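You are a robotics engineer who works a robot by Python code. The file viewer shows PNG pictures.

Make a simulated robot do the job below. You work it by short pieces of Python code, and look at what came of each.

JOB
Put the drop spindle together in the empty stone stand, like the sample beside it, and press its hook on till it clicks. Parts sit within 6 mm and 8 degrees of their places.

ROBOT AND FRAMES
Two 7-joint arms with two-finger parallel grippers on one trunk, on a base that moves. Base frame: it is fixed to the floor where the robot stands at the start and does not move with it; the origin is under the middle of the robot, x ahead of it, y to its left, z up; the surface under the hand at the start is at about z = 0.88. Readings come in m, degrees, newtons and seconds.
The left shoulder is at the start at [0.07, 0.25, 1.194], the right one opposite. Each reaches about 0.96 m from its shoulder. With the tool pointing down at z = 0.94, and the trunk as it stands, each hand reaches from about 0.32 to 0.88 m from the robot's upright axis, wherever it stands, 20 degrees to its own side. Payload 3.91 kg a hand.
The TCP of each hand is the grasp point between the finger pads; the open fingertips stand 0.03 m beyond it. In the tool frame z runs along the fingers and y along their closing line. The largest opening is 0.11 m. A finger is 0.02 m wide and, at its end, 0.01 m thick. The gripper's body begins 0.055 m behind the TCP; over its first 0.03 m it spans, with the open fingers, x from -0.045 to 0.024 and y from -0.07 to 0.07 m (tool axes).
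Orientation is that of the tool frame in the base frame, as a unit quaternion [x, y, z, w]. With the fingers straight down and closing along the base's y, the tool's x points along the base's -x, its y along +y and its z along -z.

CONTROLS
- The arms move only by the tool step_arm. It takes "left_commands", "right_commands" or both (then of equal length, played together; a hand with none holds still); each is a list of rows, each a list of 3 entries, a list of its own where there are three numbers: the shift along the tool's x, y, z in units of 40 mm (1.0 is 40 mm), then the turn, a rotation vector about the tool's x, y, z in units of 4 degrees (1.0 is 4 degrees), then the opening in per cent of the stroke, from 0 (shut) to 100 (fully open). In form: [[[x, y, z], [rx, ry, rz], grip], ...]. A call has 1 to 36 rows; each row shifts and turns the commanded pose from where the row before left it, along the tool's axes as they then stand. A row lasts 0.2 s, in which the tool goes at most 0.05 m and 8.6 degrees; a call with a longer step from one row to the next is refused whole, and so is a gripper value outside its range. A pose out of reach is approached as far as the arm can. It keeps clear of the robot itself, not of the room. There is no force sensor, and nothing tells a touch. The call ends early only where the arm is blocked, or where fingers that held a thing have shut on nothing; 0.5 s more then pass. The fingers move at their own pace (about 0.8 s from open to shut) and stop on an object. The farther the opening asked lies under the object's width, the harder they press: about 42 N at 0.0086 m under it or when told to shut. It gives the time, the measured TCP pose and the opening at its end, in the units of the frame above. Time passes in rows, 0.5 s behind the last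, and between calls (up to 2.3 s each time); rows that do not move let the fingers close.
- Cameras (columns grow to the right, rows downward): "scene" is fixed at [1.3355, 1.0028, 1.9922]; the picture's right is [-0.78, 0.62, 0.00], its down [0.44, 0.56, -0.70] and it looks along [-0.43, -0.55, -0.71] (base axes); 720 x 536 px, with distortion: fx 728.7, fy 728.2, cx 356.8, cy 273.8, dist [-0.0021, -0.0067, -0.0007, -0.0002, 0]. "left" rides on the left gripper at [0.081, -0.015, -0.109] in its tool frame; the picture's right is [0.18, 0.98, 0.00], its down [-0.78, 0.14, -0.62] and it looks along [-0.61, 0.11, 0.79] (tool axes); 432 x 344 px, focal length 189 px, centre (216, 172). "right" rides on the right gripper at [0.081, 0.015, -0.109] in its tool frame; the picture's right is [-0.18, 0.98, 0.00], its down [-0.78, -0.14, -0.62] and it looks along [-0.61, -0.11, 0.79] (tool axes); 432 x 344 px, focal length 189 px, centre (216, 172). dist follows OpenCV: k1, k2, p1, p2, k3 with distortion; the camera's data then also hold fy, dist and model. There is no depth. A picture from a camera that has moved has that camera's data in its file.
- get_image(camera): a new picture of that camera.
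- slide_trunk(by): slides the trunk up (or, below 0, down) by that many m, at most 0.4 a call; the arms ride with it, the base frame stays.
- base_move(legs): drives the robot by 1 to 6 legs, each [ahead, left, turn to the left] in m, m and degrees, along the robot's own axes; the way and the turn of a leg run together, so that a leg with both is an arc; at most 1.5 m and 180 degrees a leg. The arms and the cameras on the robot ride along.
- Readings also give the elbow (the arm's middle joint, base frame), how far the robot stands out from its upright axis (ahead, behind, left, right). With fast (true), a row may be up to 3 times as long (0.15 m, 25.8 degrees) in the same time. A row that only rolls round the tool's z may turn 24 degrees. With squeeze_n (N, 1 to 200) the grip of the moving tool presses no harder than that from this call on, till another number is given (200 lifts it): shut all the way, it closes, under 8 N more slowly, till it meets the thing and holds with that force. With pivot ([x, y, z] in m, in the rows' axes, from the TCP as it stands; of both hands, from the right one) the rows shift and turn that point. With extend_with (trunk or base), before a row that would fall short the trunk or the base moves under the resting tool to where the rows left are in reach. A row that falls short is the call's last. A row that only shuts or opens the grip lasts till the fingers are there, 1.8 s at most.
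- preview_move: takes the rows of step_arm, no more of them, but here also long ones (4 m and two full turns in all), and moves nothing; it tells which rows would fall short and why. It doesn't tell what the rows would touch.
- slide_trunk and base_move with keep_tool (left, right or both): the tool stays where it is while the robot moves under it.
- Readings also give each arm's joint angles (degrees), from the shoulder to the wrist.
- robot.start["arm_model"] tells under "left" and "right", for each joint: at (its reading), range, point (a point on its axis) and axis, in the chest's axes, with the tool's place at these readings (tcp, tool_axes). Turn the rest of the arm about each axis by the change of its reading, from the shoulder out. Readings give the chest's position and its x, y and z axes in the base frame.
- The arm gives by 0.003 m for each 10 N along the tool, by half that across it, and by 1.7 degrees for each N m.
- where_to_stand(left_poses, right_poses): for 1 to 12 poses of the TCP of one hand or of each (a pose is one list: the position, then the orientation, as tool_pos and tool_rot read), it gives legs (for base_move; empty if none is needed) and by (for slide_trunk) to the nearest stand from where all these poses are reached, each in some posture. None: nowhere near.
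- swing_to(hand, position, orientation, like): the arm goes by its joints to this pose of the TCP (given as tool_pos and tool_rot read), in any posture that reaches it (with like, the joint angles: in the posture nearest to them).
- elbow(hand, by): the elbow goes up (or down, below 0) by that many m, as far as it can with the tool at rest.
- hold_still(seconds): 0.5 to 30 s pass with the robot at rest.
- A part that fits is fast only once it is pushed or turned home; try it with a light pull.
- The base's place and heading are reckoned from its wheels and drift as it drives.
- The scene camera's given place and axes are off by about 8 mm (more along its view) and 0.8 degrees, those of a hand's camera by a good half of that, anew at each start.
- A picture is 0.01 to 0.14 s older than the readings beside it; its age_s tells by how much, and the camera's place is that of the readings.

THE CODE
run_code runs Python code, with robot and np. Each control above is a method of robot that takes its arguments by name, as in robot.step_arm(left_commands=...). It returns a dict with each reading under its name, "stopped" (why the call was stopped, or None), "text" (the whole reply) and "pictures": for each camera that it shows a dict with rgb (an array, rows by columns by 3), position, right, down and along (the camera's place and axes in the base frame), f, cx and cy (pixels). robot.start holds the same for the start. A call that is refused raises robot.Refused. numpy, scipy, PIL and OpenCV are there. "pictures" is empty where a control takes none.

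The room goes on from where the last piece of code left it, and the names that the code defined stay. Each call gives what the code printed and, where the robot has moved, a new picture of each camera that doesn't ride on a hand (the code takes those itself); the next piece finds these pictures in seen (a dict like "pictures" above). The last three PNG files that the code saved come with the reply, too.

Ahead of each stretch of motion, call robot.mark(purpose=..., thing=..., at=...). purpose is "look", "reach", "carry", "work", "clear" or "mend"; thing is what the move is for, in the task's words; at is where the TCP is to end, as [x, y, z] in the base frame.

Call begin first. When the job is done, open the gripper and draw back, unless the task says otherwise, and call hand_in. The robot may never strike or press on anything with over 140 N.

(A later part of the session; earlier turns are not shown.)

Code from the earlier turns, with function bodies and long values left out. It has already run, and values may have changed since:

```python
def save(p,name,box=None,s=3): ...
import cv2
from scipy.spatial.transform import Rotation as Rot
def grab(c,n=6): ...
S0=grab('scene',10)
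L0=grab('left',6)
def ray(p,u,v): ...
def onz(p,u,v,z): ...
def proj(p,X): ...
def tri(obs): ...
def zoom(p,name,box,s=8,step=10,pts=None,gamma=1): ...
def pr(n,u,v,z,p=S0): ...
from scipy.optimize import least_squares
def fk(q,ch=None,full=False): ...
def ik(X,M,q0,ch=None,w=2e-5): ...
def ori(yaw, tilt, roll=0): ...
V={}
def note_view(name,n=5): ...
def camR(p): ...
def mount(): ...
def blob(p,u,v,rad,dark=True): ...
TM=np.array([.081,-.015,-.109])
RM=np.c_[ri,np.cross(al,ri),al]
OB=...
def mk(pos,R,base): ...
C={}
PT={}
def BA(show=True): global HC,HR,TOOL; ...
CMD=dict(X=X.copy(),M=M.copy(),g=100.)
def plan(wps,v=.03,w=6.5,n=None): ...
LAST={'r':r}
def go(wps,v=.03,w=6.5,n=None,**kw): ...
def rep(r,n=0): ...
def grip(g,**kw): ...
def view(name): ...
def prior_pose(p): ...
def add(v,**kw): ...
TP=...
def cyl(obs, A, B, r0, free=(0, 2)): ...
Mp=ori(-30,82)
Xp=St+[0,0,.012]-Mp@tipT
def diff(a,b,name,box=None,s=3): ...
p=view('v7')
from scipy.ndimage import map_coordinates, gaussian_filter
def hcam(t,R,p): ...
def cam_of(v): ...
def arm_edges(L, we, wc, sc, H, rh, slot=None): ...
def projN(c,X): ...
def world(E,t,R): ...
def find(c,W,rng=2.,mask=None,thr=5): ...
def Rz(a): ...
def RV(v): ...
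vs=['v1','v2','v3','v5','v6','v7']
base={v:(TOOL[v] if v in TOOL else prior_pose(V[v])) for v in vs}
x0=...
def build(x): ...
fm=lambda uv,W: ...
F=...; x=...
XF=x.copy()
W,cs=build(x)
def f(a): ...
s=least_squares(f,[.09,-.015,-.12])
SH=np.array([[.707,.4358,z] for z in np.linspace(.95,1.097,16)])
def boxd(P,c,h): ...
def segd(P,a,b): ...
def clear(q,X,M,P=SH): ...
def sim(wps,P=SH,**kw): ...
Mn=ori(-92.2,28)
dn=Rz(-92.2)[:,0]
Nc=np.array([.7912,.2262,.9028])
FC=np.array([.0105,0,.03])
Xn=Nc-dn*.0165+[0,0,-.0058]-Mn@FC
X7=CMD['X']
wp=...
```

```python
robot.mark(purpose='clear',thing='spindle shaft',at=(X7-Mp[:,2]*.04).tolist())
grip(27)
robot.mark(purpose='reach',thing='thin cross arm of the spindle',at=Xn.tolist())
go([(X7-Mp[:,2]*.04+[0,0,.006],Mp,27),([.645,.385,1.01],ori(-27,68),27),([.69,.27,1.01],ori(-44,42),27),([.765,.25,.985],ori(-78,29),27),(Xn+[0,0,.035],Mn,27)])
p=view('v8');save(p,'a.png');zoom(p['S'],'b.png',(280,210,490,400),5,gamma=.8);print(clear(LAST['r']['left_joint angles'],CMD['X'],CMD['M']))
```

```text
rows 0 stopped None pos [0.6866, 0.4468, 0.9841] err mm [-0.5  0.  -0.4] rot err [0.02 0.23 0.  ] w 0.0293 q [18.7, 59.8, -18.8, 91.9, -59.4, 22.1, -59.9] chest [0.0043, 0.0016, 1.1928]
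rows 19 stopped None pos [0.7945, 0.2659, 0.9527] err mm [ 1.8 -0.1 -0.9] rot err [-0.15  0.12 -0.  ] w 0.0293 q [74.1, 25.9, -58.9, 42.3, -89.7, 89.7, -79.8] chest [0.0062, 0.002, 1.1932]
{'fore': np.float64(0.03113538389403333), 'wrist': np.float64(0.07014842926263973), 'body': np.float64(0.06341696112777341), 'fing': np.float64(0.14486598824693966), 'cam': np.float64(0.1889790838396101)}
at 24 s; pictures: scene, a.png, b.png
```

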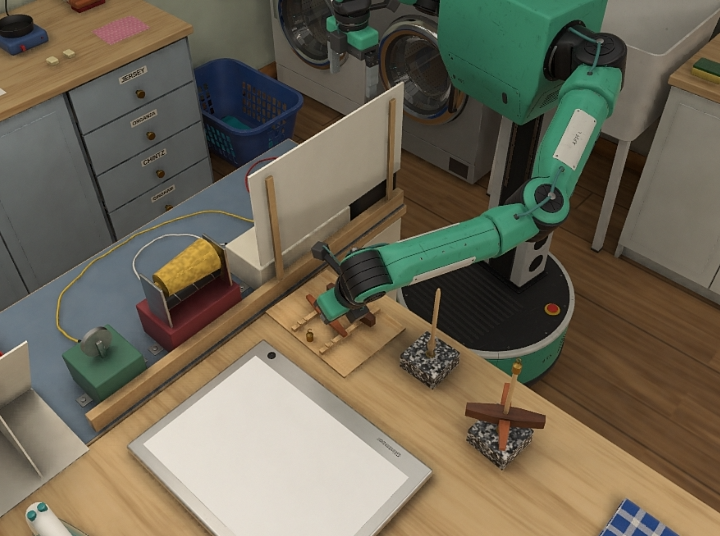

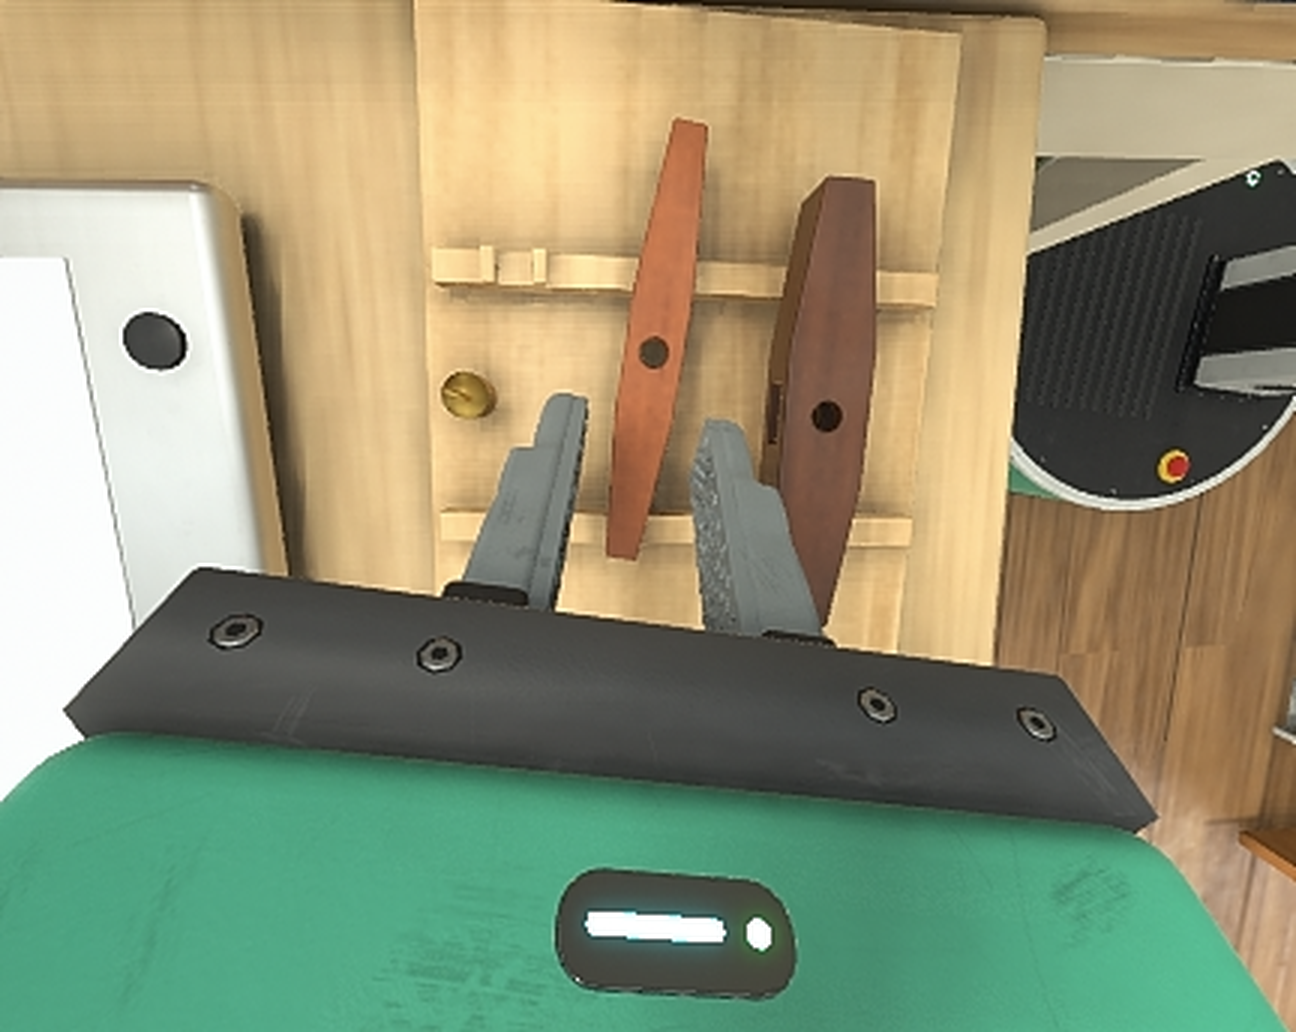

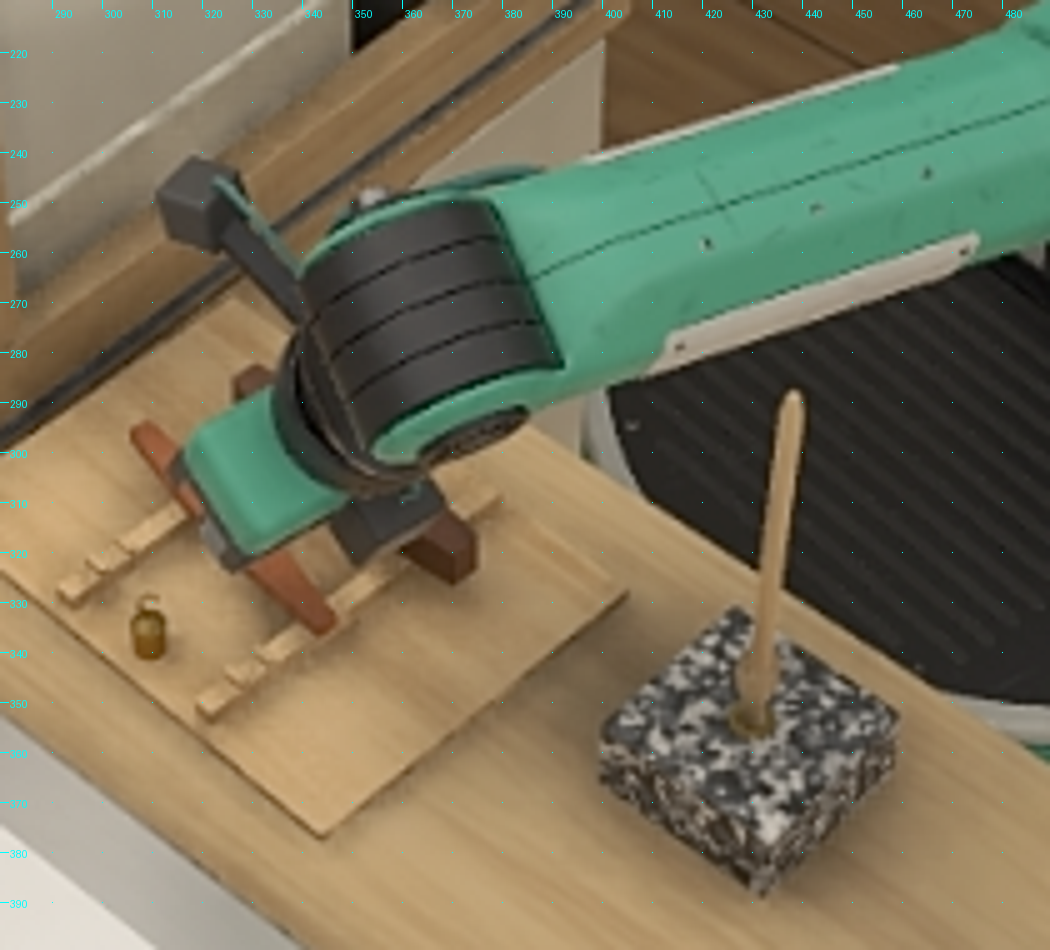

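```python
def rail_edges(L,sp,w):
    E=[]
    for c in(-sp/2,sp/2):
        for sg in(-1,1):
            for s in np.r_[np.linspace(-L/2+.003,.03,24),np.linspace(.066,L/2-.002,4)]: E.append(np.r_[s,c+sg*w/2,0,1,0,0,0,0,1,0,sg,0])
            for s in(-.25,0,.25): E.append(np.r_[sg*L/2,c+s*w,0,0,1,0,0,0,1,sg,0,0])
    return np.array(E)
def hull(c,X,g=2):
    h=cv2.convexHull(projN(c,X).astype(np.float32));return lambda uv:np.array([cv2.pointPolygonTest(h,(float(a),float(b)),True)>-g for a,b in uv])
def fingers_mask(w):
    hs=[]
    for sg in(-1,1):
        hs.append(hull(C['T'],np.array([[x,sg*(w/2+y),z] for x in(-.011,.011) for y in(0,.0105) for z in(.031,-.05)]),1.5))
        hs.append(hull(C['T'],np.array([[x,sg*(w/2+y),z] for x in(-.012,.012) for y in(0,.016) for z in(.006,-.05)]),1.5))
    return lambda uv:np.any([h(uv) for h in hs],0)
def sign_at(c,uv,nr):
    im=c['rgb'].astype(float)@[.3,.59,.11];g=lambda q:map_coordinates(im,[q[:,1],q[:,0]],order=1)
    return np.sign(g(uv+nr)-g(uv-nr))
PR={'hand':np.r_[HC-TM,Rot.from_matrix(RM.T@HR).as_rotvec(),0.],'scene':np.r_[C['S']['position']-S0['position'],Rot.from_matrix(camR(S0).T@camR(C['S'])).as_rotvec()],
 'zr':np.array([.896]),'K':XF[[0,1,3]].copy(),'Kd':XF[4:13].copy(),'N':XF[[13,14,16]].copy(),'Nd':XF[17:23].copy(),'rail':np.array([.777,.2408,np.radians(5.7),.159,.079,.01]),'bias':np.zeros(2)}
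PN=['button','stand','T2','T1','wc1','st1']
for n in PN: PR['p_'+n]=PT[n].copy()
VS={}   # view -> dict(N=state key, K=state key, S=use scene picture)
def addview(v,N='N',K='K',S=False):
    VS[v]=dict(N=N,K=K,S=S,pri=prior_pose(V[v]));PR.setdefault(v,np.zeros(6))
for v in ['v0','v1','v2','v3','v5','v6','v7','v8']: addview(v,S=(v=='v0'))
def toolpose(P,v): t,R=VS[v]['pri'];return t+P[v][:3],RV(P[v][3:])@R
def handcam(P,t,R,p):
    c=mk(t+R@(TM+P['hand'][:3]),R@RM@RV(P['hand'][3:6]),p);c.update(cx=215.5,cy=171.5,f=188.9*(1+P['hand'][6]));return c
def scenecam(P,p): return mk(S0['position']+P['scene'][:3],camR(S0)@RV(P['scene'][3:]),p)
def Npose(P,v):
    k=VS[v]['N']
    if k=='N': return np.r_[P['N'][:2],P['zr'][0]+P['Nd'][4]],RV([0,0,P['N'][2]])
    t,R=toolpose(P,v);return t+R@P[k][:3],R@RV(P[k][3:])@RN0
def Kpose(P,v):
    k=VS[v]['K'];return np.r_[P[k][:2],P['zr'][0]+P['Kd'][4]],RV([0,0,P[k][2]])
from functools import lru_cache
@lru_cache(256)
def AE(d): return arm_edges(*d[:6],slot=d[6:] or None)
@lru_cache(64)
def RE(d): return rail_edges(*d)
def scene_model(P,v):
    return world(AE(tuple(P['Kd'])),*Kpose(P,v)),world(AE(tuple(P['Nd'])),*Npose(P,v)),world(RE(tuple(P['rail'][3:])),np.r_[P['rail'][:2],P['zr']],RV([0,0,P['rail'][2]]))
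def cams_of(P,v):
    d={} if v=='v0' else {'h':handcam(P,*toolpose(P,v),V[v])}
    if VS[v]['S']: d['s']=scenecam(P,V[v]['S'])
    return d
FF={}
def detect(v,rng):
    K,N,Rl=scene_model(PR,v);W=np.r_[K,N,Rl];idx=np.r_[[0]*len(K),[1]*len(N),[2]*len(Rl)]
    for k,c in cams_of(PR,v).items():
        def m(uv,W):
            hk=hull(c,K[:,:3])(uv);hn=hull(c,N[:,:3])(uv)
            ok=~(hk&(idx!=0))&~(hn&(idx!=1))
            if k=='h': ok&=~fingers_mask(V[v]['r']['left_gripper_width'])(uv)
            elif callable(VS[v]['S']): ok&=VS[v]['S'](uv)
            return ok
        i,uv,nr=find(c,W,rng,m);FF[v,k]=(i,uv,nr,sign_at(c,uv,nr))
def rob(r): return np.sign(r)*np.sqrt(np.log1p(r*r))
EXTRA=[]
def joint(keys=None,vs=None,rngs=(1.5,1.)):
    vs=vs or list(VS);keys=keys or list(PR);sz=np.cumsum([0]+[len(PR[k]) for k in keys])
    def unp(x): P=dict(PR);P.update({k:x[sz[i]:sz[i+1]] for i,k in enumerate(keys)});return P
    def f(x):
        P=unp(x);res=[P['hand']/np.r_[[.004]*3,[.006]*3,.002],P['scene']/np.r_[[.008]*3,[.012]*3],P['bias']/.0003]
        cs=scenecam(P,S0);ct=handcam(P,np.zeros(3),np.eye(3),L0)
        for v in vs:
            res.append(P[v]/np.r_[[.0005]*3,[.0012]*3]);W=np.concatenate(scene_model(P,v))
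            for k,c in cams_of(P,v).items():
                i,uv,nr,sg=FF[v,k];res.append(.6*rob((((projN(c,W[i,:3])-uv)*nr).sum(1)+sg*1000*P['bias'][int(k=='s')])/.3))
            ch=handcam(P,*toolpose(P,v),V[v])
            for n in PN:
                if v in OB[n]: res.append((proj(ch,P['p_'+n])-OB[n][v])/(.2 if n in('button','stand') else .5))
        for n in PN: res.append((proj(cs,P['p_'+n])-OB[n]['S'])/(.2 if n in('button','stand') else .5))
        for v,xyz,uv,s in TP:
            if v is None: res.append((proj(ct,xyz)-uv)/s)
        for e in EXTRA: res.append(e(P))
        return np.concatenate(res)
    for rng in rngs:
        for v in vs: detect(v,rng)
        s=least_squares(f,np.concatenate([PR[k] for k in keys]),x_scale=.001,max_nfev=12);PR.update(unp(s.x))
    print('cost',round(s.cost,1),len(s.fun))
    for k in keys: print(k,np.round(PR[k]*1000,2))
    return s
import time;t0=time.time()
add('v8',button=blob(V['v8'],51.3,113.3,14))
joint(['v8'],['v8'],(3,2));joint();print(time.time()-t0)
def relN(v):
    t,R=toolpose(PR,v);a,B=Npose(PR,v);return R.T@(a-t),R.T@B
t,R=toolpose(PR,'v8');print('actual-cmd',t-CMD['X'],np.degrees(Rot.from_matrix(R@CMD['M'].T).as_rotvec()),relN('v8'))
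```

```text
cost 47.3 282
v8 [-0.03  0.53 -0.36 -0.25  0.24  0.95]
cost 144.3 2106
hand [-4.93  2.92  6.01  7.54 -1.03 -0.46 -0.33]
scene [-1.73  2.9   3.53 -6.42  2.71 14.44]
zr [895.8]
K [ 739.37  238.85 1641.79]
Kd [129.24  13.44  25.39  19.48  20.8    4.48  18.6    6.08  14.84]
N [ 791.22  226.06 1531.88]
Nd [129.25   9.57  17.21  20.34   7.98   4.58]
rail [777.1  240.72  94.86 158.68  79.94   9.44]
bias [-0.03 -0.03]
p_button [932.53 241.4  901.8 ]
p_stand [706.68 435.54 915.02]
p_T2 [682.12 342.24 883.45]
p_T1 [850.61 358.01 885.99]
p_wc1 [899.74 592.5  903.56]
p_st1 [662.42 469.95 913.82]
v0 [ 0.13 -0.13  0.09 -0.22 -0.26 -0.06]
v1 [ 0.51 -0.76 -0.26 -0.43 -0.76 -0.35]
v2 [ 0.03  0.06  0.08 -0.   -0.42  0.36]
v3 [-0.28  0.3   0.45  0.41  0.47  0.46]
v5 [-0.04  0.08 -0.12 -0.11 -0.1  -0.24]
v6 [-0.12  0.04 -0.12 -0.04 -0.27 -0.16]
v7 [-0.19  0.15 -0.07  0.05 -0.15 -0.33]
v8 [-0.04  0.25 -0.06 -0.03 -0.17  0.02]
6.3562562465667725
actual-cmd [ 0.0012  0.0001 -0.0002] [-0.1228  0.0402  0.0213] (array([0.012 , 0.0012, 0.0627]), array([[-0.8819, -0.0011,  0.4714],
       [-0.0009,  1.    ,  0.0006],
       [-0.4714,  0.0001, -0.8819]]))
at 24 s; pictures: none, as the robot has not moved
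```

```python
Xn2=Xn+[-.001,-.0003,.0002]
go([(Xn2,Mn,27)],v=.012)
p=view('v9');addview('v9');joint(['v9'],['v9'],(2.5,1.2))
def status(v):
    t,R=toolpose(PR,v);print('actual-cmd',np.round(1000*(t-V[v]['cmd']['X']),2),np.degrees(Rot.from_matrix(R@V[v]['cmd']['M'].T).as_rotvec()).round(2))
status('v9');print(relN('v9'));save(p,'a.png')
if abs(relN('v9')[0][1])<.001:
    grip(0,squeeze_n=60);p=view('v10');save(p,'b.png');diff(V['v9'],p,'c.png',(110,0,350,230),5)
```

```text
rows 5 stopped None pos [0.7924, 0.2662, 0.9184] err mm [ 0.7  0.5 -0.4] rot err [-0.09  0.1   0.25] w 0.0293 q [71.8, 25.4, -59.3, 41.0, -90.0, 87.2, -81.5] chest [0.0061, 0.0022, 1.1932]
cost 28.9 282
v9 [ 0.3   0.22  0.12 -0.2  -0.38 -0.3 ]
actual-cmd [0.87 0.48 0.21] [-0.1   0.04  0.15]
(array([ 0.0283, -0.0001,  0.0323]), array([[-0.8821, -0.003 ,  0.4711],
       [-0.0031,  1.    ,  0.0006],
       [-0.4711, -0.0009, -0.8821]]))
rows 0 stopped None pos [0.7921, 0.2663, 0.9187] err mm [ 0.4  0.6 -0.1] rot err [-0.09  0.1   0.25] w 0.0168 q [71.8, 25.4, -59.3, 41.0, -89.9, 87.3, -81.5] chest [0.006, 0.0021, 1.1932]
at 26 s; pictures: scene, a.png, b.png, c.png
```

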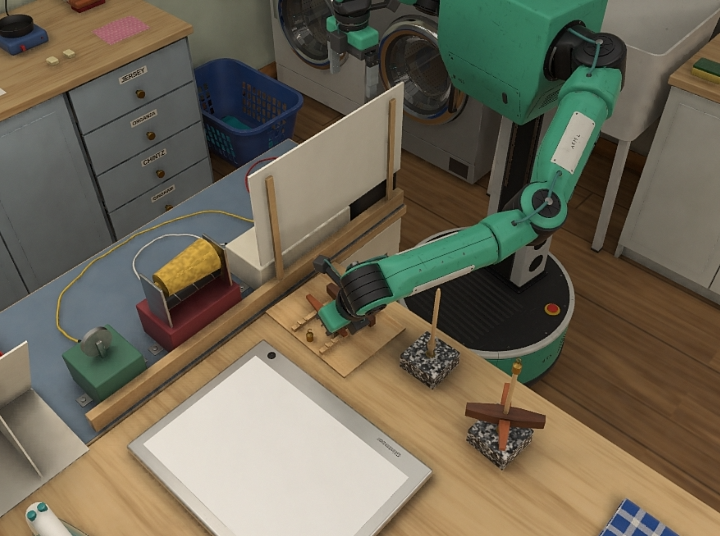

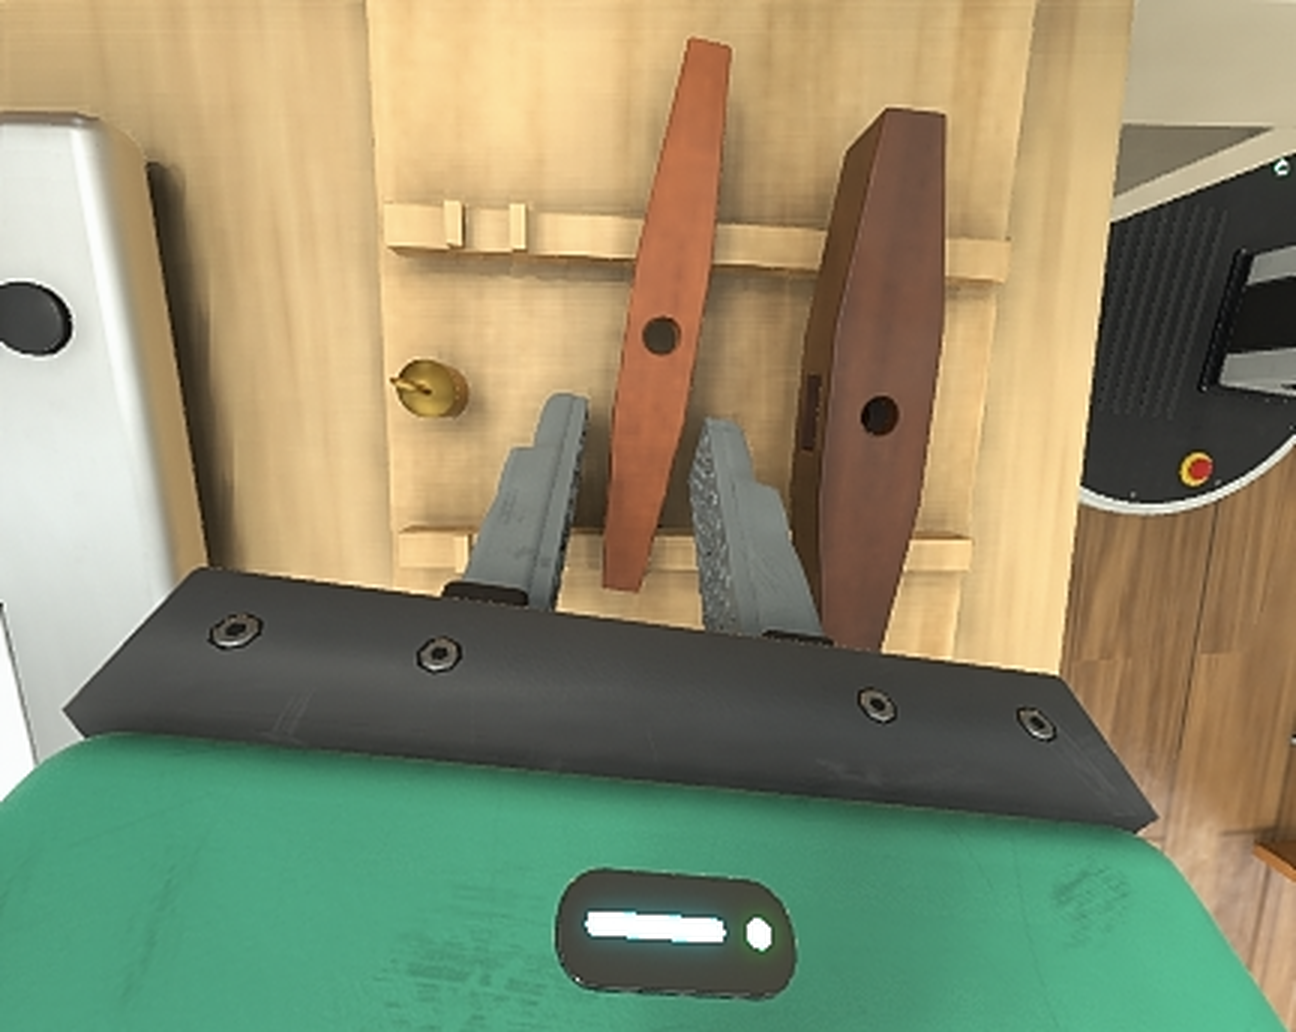

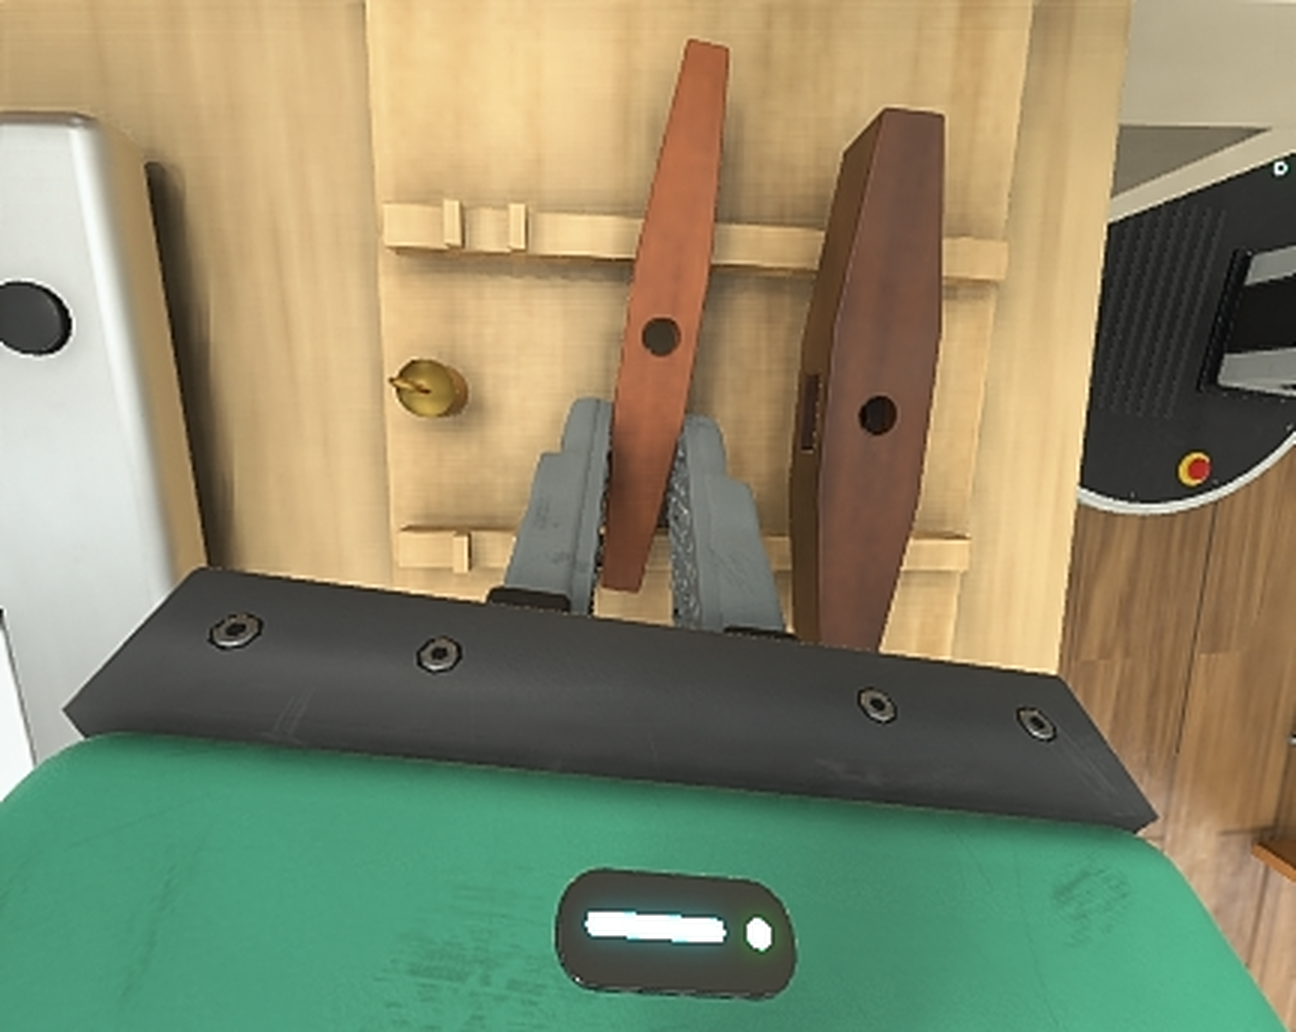

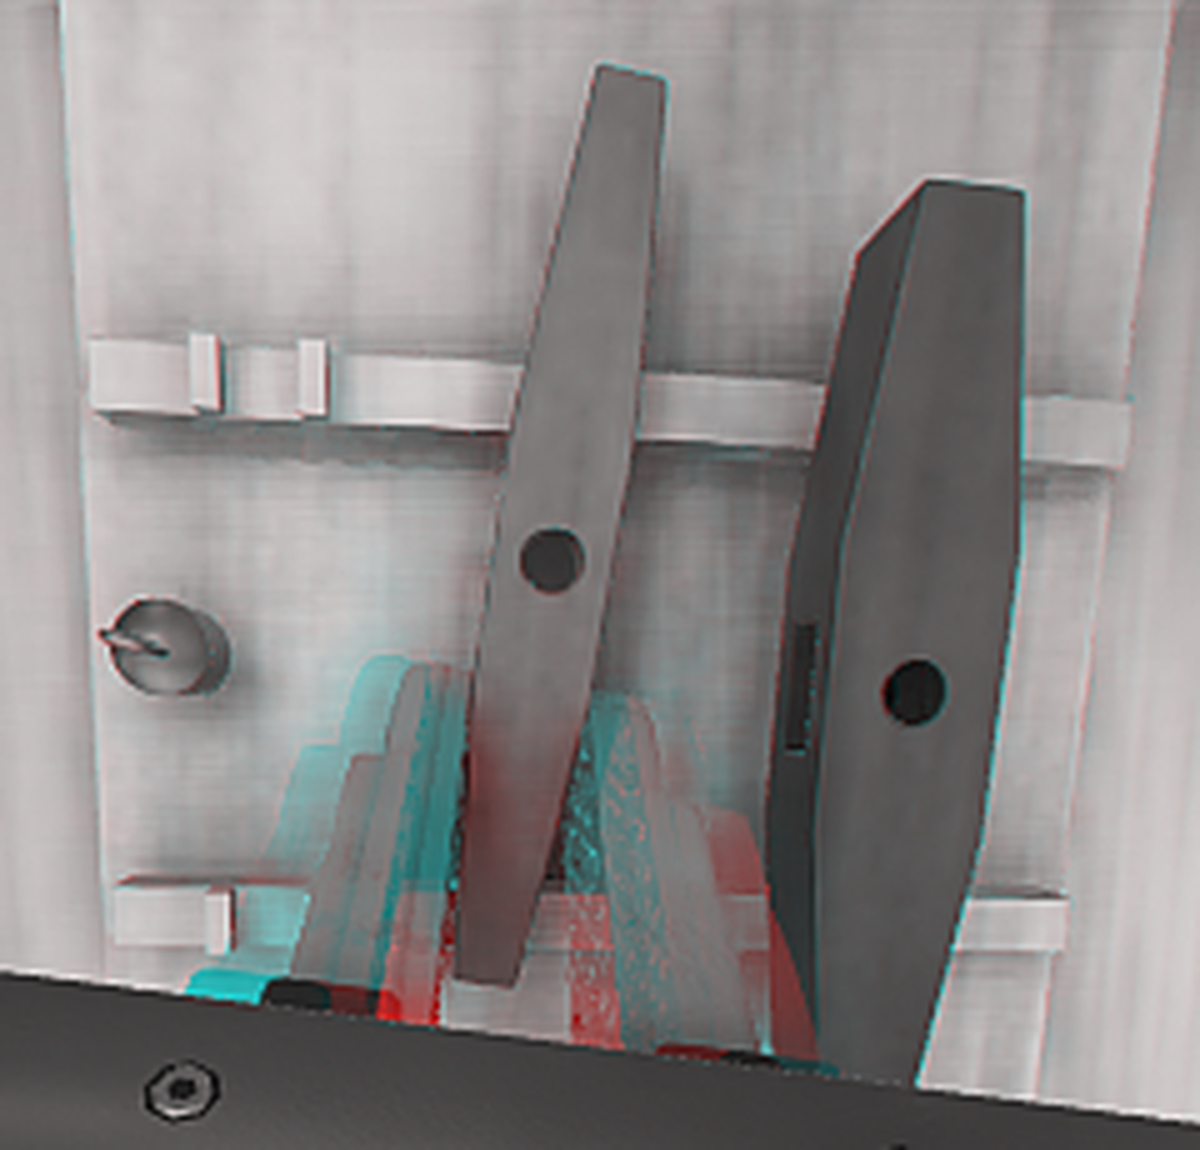

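```python
a,RN0=relN('v9');PR['H']=np.r_[a,0,0,0];addview('v10',N='H')
def onrail(P):
    a,B=Npose(P,'v10');return np.r_[(a[2]-P['zr'][0]-P['Nd'][4])/.0001,B[2,0]/.001,B[2,1]/.003]
EXTRA[:]=[onrail]
joint(['v10','H'],['v10']);status('v10')
def tool_for(pos,Rw,k='H'):
    B=RV(PR[k][3:])@RN0;M=Rw@B.T;return pos-M@PR[k][:3],M
def ins_pose(s,K='K',k='H',dz=0):
    # s: distance of the thin arm's centre from the thick arm's centre
    yaw=PR[K][2]-np.pi/2;d=np.array([np.cos(yaw),np.sin(yaw),0])
    return tool_for(np.r_[PR[K][:2],PR['zr'][0]+PR['Kd'][4]/2+PR['Nd'][4]/2+dz]-d*s,RV([0,0,yaw+np.pi]),k)
Xi,Mi=ins_pose(.0773+.008);print(Xi)
wp=[(Xn2+[-.003,-.002,.035],Mn,0),([.74,.25,.972],ori(-62,28),0),([.665,.236,.968],ori(-16,28),0),(Xi+[0,0,.022],Mi,0),(Xi,Mi,0)]
sim(wp)
robot.mark(purpose='carry',thing='thin cross arm of the spindle',at=Xi.tolist())
go(wp)
p=view('v11');save(p,'a.png');zoom(p['S'],'b.png',(300,230,440,350),8,gamma=.7);diff(V['v10'],p,'c.png',(160,0,290,220),5)
```

```text
cost 27.0 288
v10 [ 0.29  0.26  0.34  0.05 -0.13  0.03]
H [27.95 -0.21 32.59  2.33 -0.08 -2.73]
actual-cmd [0.67 0.59 0.62] [-0.11  0.08  0.16]
[0.6144 0.2298 0.9258]
0 [0.791 0.265 0.933] [ 73.  25. -59.  40. -90.  88. -82.] 0.0 {'fore': 29, 'wrist': 66, 'body': 63, 'fing': 145, 'cam': 188}
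2 [0.783 0.261 0.961] [ 73.  28. -59.  47. -90.  89. -75.] 0.0 {'fore': 33, 'wrist': 65, 'body': 67, 'fing': 146, 'cam': 189}
4 [0.762 0.255 0.969] [ 70.  34. -58.  63. -92.  83. -54.] 0.0 {'fore': 43, 'wrist': 55, 'body': 81, 'fing': 152, 'cam': 188}
6 [0.739 0.25  0.972] [ 66.  39. -58.  76. -97.  77. -32.] 0.0 {'fore': 67, 'wrist': 64, 'body': 71, 'fing': 146, 'cam': 181}
8 [0.719 0.245 0.972] [  64.   42.  -58.   85. -104.   75.  -14.] 0.0 {'fore': 94, 'wrist': 86, 'body': 64, 'fing': 144, 'cam': 174}
10 [0.7   0.242 0.971] [  63.   44.  -58.   92. -111.   74.    5.] 0.0 {'fore': 123, 'wrist': 112, 'body': 90, 'fing': 149, 'cam': 170}
12 [0.68  0.238 0.969] [  61.   45.  -58.   99. -119.   77.   23.] 0.0 {'fore': 155, 'wrist': 140, 'body': 122, 'fing': 163, 'cam': 171}
14 [0.652 0.234 0.966] [  59.   46.  -58.  106. -127.   82.   41.] 0.0 {'fore': 190, 'wrist': 169, 'body': 139, 'fing': 178, 'cam': 177}
16 [0.616 0.23  0.953] [  57.   45.  -59.  112. -134.   89.   59.] 0.0 {'fore': 228, 'wrist': 203, 'body': 165, 'fing': 188, 'cam': 179}
18 [0.614 0.23  0.926] [  54.   45.  -60.  112. -136.   87.   60.] 0.0 {'fore': 230, 'wrist': 205, 'body': 167, 'fing': 193, 'cam': 179}
every row is in reach
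rows 19 stopped None pos [0.6138, 0.227, 0.9255] err mm [-0.6 -2.8 -0.3] rot err [ 0.17 -0.15 -0.12] w 0.0168 q [56.1, 46.1, -62.7, 112.5, -135.8, 86.4, 61.5] chest [0.0052, 0.0027, 1.1939]
at 30 s; pictures: scene, a.png, b.png, c.png
```

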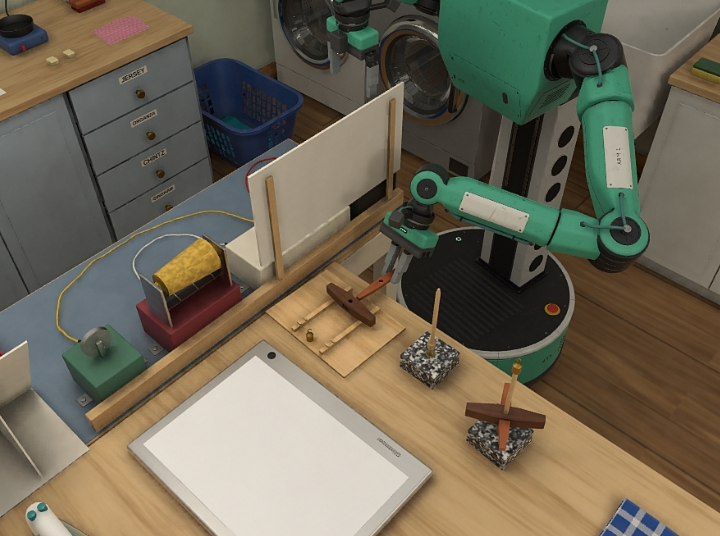

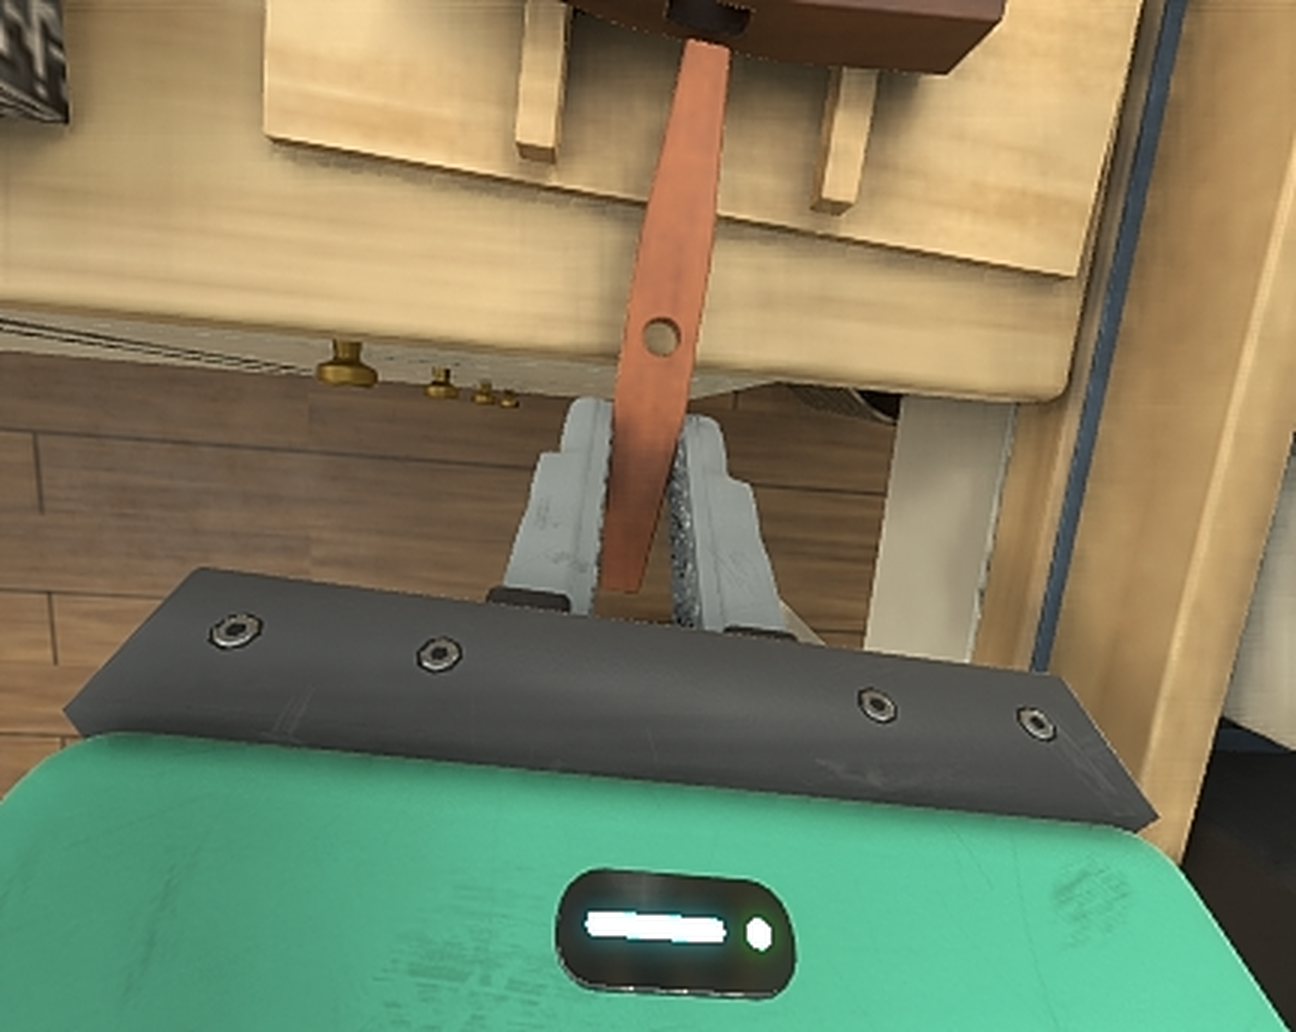

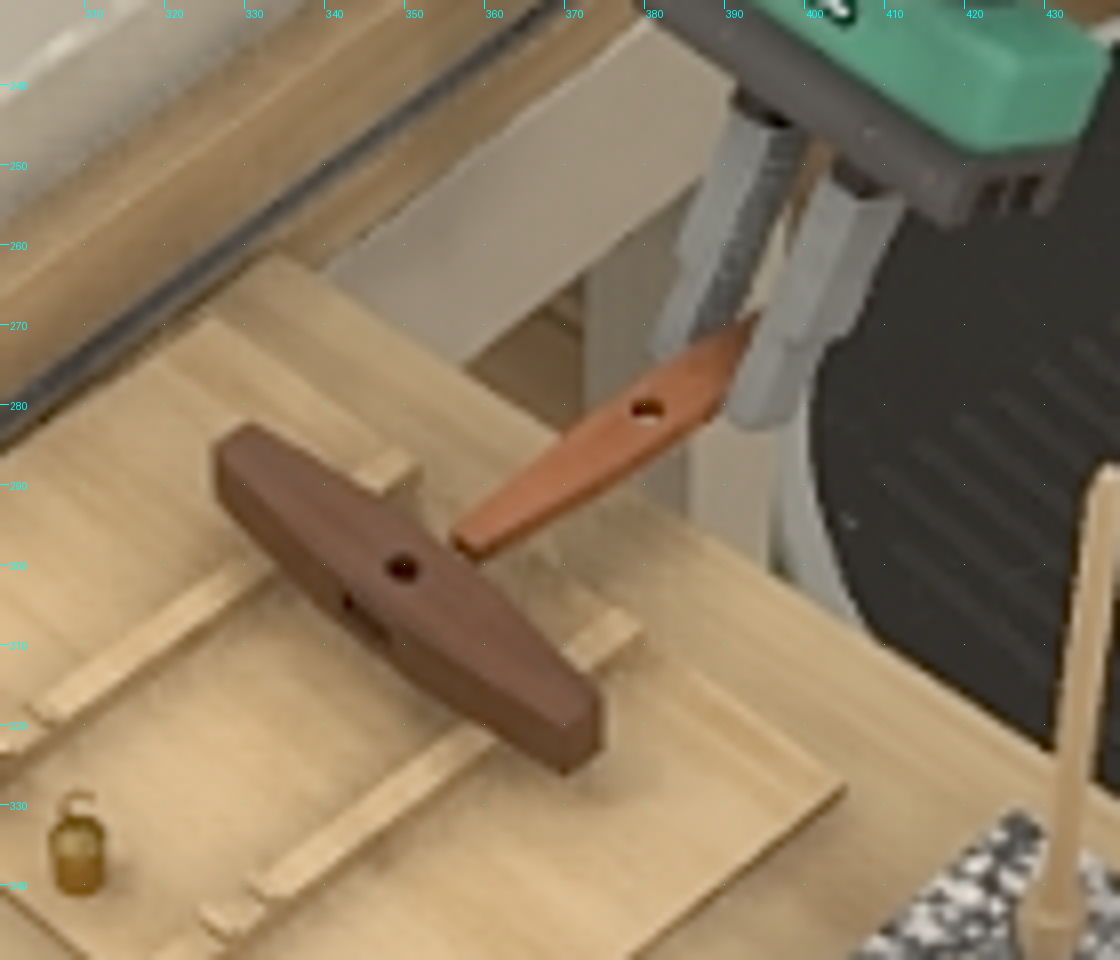

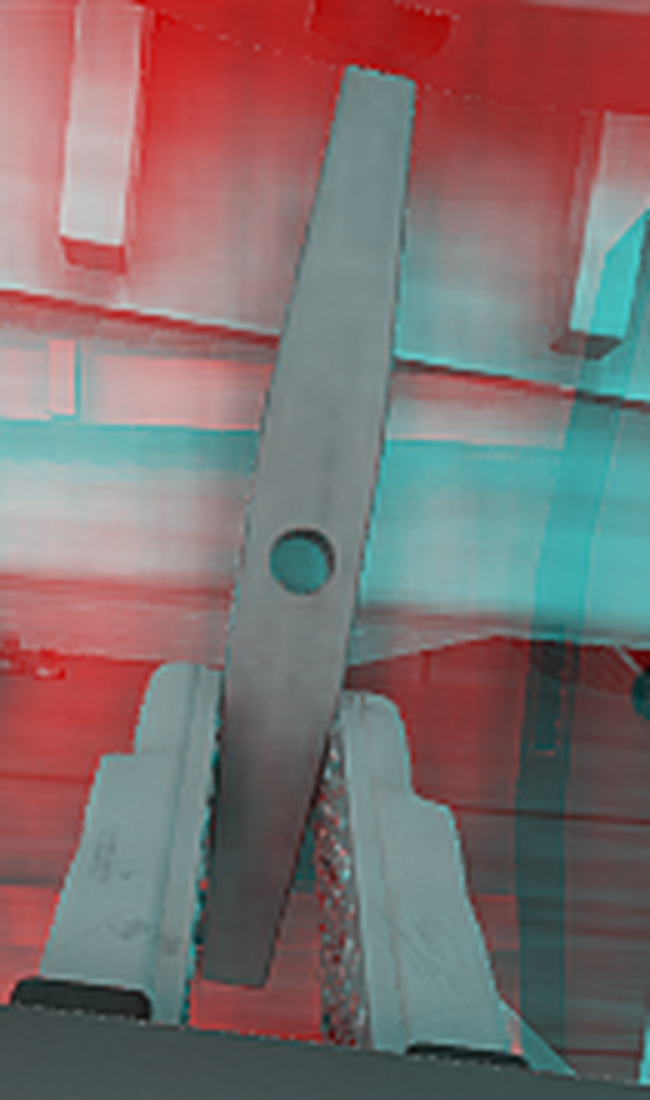

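```python
def smask(v):
    def m(uv):
        t,R=toolpose(PR,v);c=scenecam(PR,S0)
        h1=hull(c,np.array([[x,y,z] for x in(-.011,.011) for y in(-.02,.02) for z in(.031,-.06)])@R.T+t,1)
        h2=hull(c,np.array([[x,y,z] for x in(-.045,.03) for y in(-.07,.07) for z in(-.055,-.22)])@R.T+t,1)
        return ~h1(uv)&~h2(uv)
    return m
addview('v11',N='H',S=smask('v11'));joint(['v11'],['v11'],(2.5,1.5));s=joint()
def rel(v):
    a,B=Npose(PR,v);k,Rk=Kpose(PR,v);yaw=PR[VS[v]['K']][2]-np.pi/2;F=RV([0,0,yaw]);sc=k-[0,0,PR['Kd'][4]/2]
    for n,s in(('tip',-PR['Nd'][0]/2),('centre',0)): print(n,np.round(1000*F.T@(a+B@[s,0,-PR['Nd'][4]/2]-sc),2))
    print('rot',np.degrees(Rot.from_matrix(F.T@B@Rz(180)).as_rotvec()).round(2))
rel('v11');status('v11')
def over(v,k,name,box,s=8,gamma=.5):
    c=cams_of(PR,v)[k];W=np.concatenate(scene_model(PR,v));zoom(c,name,box,s,gamma=gamma,pts=projN(c,W[FF[v,k][0],:3]))
over('v11','h','a.png',(165,0,340,80));over('v11','s','b.png',(315,265,400,335),12,.8);zoom(V['v11'],'c.png',(205,0,270,30),18,gamma=.4)
```

```text
cost 49.7 426
v11 [-0.26  0.67  0.32  0.32  0.23  0.73]
cost 207.1 2980
hand [-4.78  2.77  5.74  7.57 -0.93 -1.38 -0.12]
scene [-2.49  2.93  4.08 -6.87  2.21 15.03]
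zr [895.82]
K [ 739.43  238.62 1642.86]
Kd [129.39  13.41  25.39  19.91  20.79   4.48  18.61   6.04  14.84]
N [ 791.35  225.91 1532.51]
Nd [129.44   9.75  17.16  20.01   7.99   4.61]
rail [777.19 240.54  95.7  158.78  79.95   9.43]
bias [-0.01 -0.06]
p_button [932.69 241.35 901.98]
p_stand [706.77 435.42 914.99]
p_T2 [682.12 342.05 883.47]
p_T1 [850.68 357.93 886.11]
p_wc1 [899.74 592.55 903.56]
p_st1 [662.49 469.82 913.71]
v0 [ 0.11 -0.14  0.08 -0.23 -0.23 -0.08]
v1 [ 0.47 -0.86 -0.3  -0.48 -0.68 -0.36]
v2 [-0.02  0.03  0.01  0.14 -0.45  0.52]
v3 [-0.3   0.29  0.37  0.24  0.48  0.57]
v5 [-0.04 -0.03 -0.09 -0.1  -0.21 -0.47]
v6 [-0.14 -0.04 -0.11 -0.01 -0.31 -0.27]
v7 [-0.26  0.09 -0.05  0.04 -0.23 -0.41]
v8 [-0.07  0.12 -0.12 -0.02 -0.17 -0.  ]
v9 [ 0.27  0.08  0.02 -0.13 -0.35 -0.18]
H [28.03 -0.24 32.37  1.42 -0.02 -1.23]
v10 [ 0.22  0.1   0.16  0.12 -0.12  0.07]
v11 [-0.22  0.33  0.01  0.06  0.23  0.41]
tip [-21.18  -0.93   0.65]
centre [-85.9   -0.6    0.47]
rot [ 0.08 -0.16 -0.29]
actual-cmd [-0.52 -0.94  0.15] [ 0.1  -0.15 -0.13]
at 30 s; pictures: a.png, b.png, c.png
```

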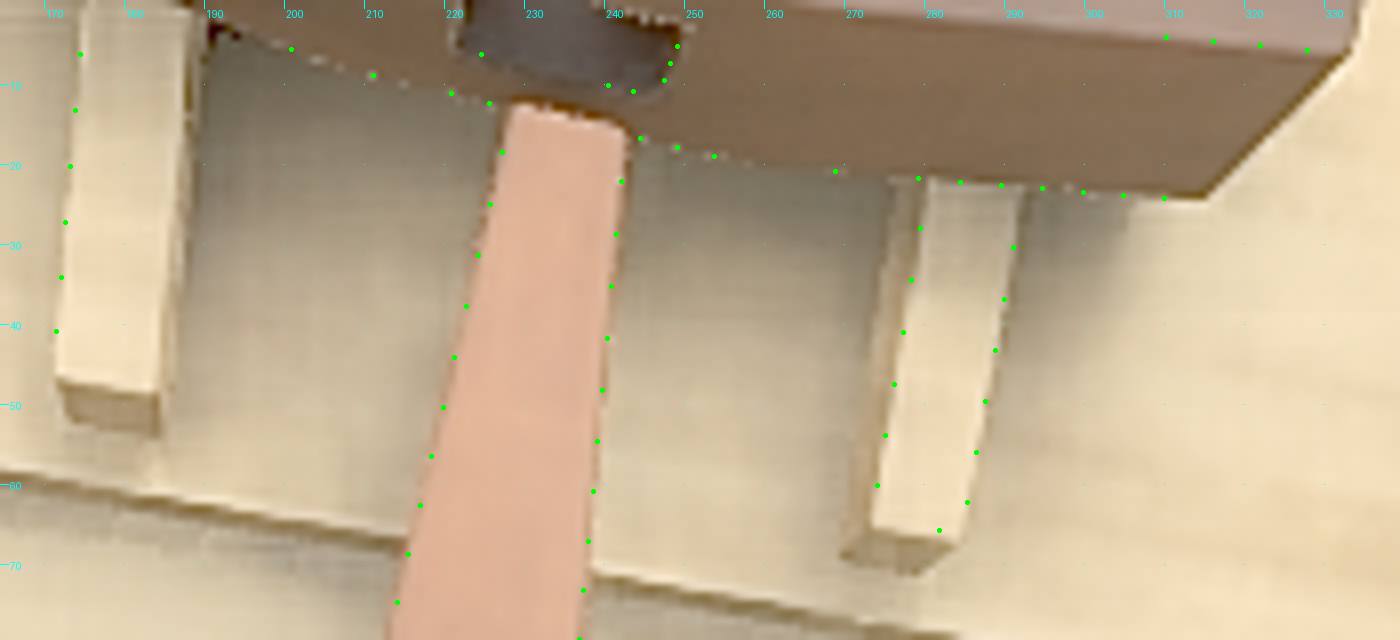

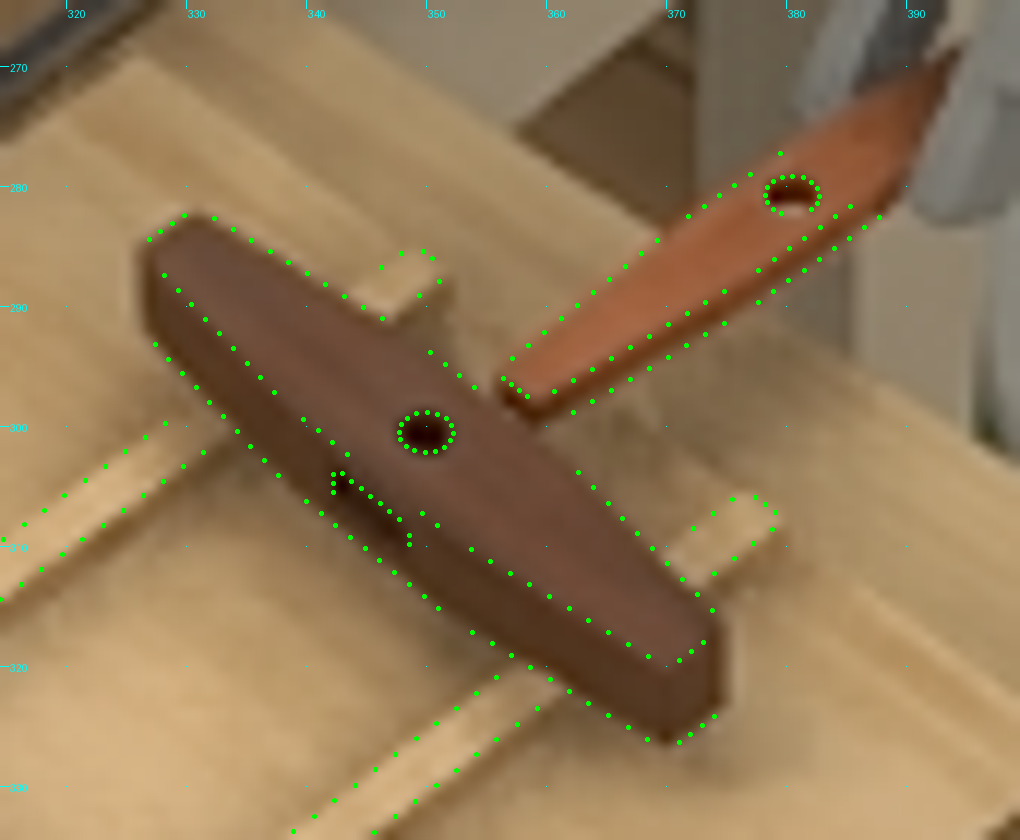

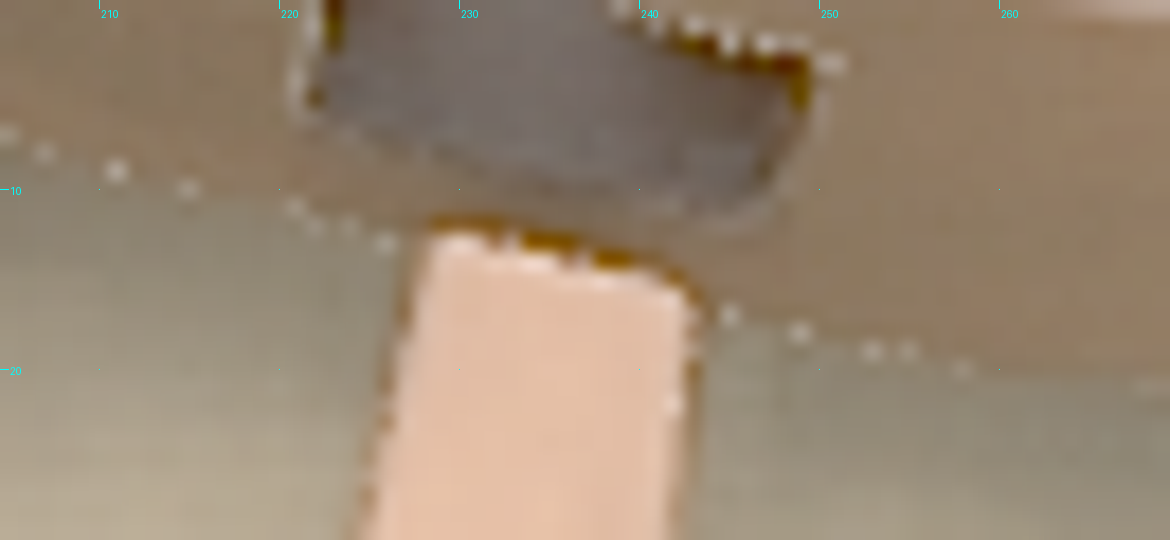

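```python
def corrected(v,X,M,gain=1.):
    t,R=toolpose(PR,v);c=V[v]['cmd']
    return X-gain*(t-c['X']),RV(-gain*Rot.from_matrix(R@c['M'].T).as_rotvec())@M
robot.mark(purpose='work',thing='thin cross arm of the spindle',at=ins_pose(0)[0].tolist())
go([(*corrected('v11',*ins_pose(.0774+.002,dz=-.0001)),0)],v=.005)
p=view('v12');addview('v12',N='H',S=smask('v12'));joint(['v12'],['v12'],(2.5,1.5,1));rel('v12');status('v12')
zoom(p,'a.png',(165,0,340,80),gamma=.5)
```

```text
rows 3 stopped None pos [0.6218, 0.2302, 0.9253] err mm [ 0.9 -0.5 -0. ] rot err [ 0.14 -0.08  0.03] w 0.0168 q [56.3, 45.6, -62.6, 111.3, -135.8, 86.2, 61.2] chest [0.0052, 0.0027, 1.1939]
cost 37.4 432
v12 [-0.86  0.09 -0.47  0.02  0.36 -0.25]
tip [-14.47   0.79  -0.07]
centre [-79.19   0.65  -0.05]
rot [0.04 0.02 0.12]
actual-cmd [-0.35 -0.37  0.22] [ 0.13 -0.13 -0.01]
at 31 s; pictures: scene, a.png
```

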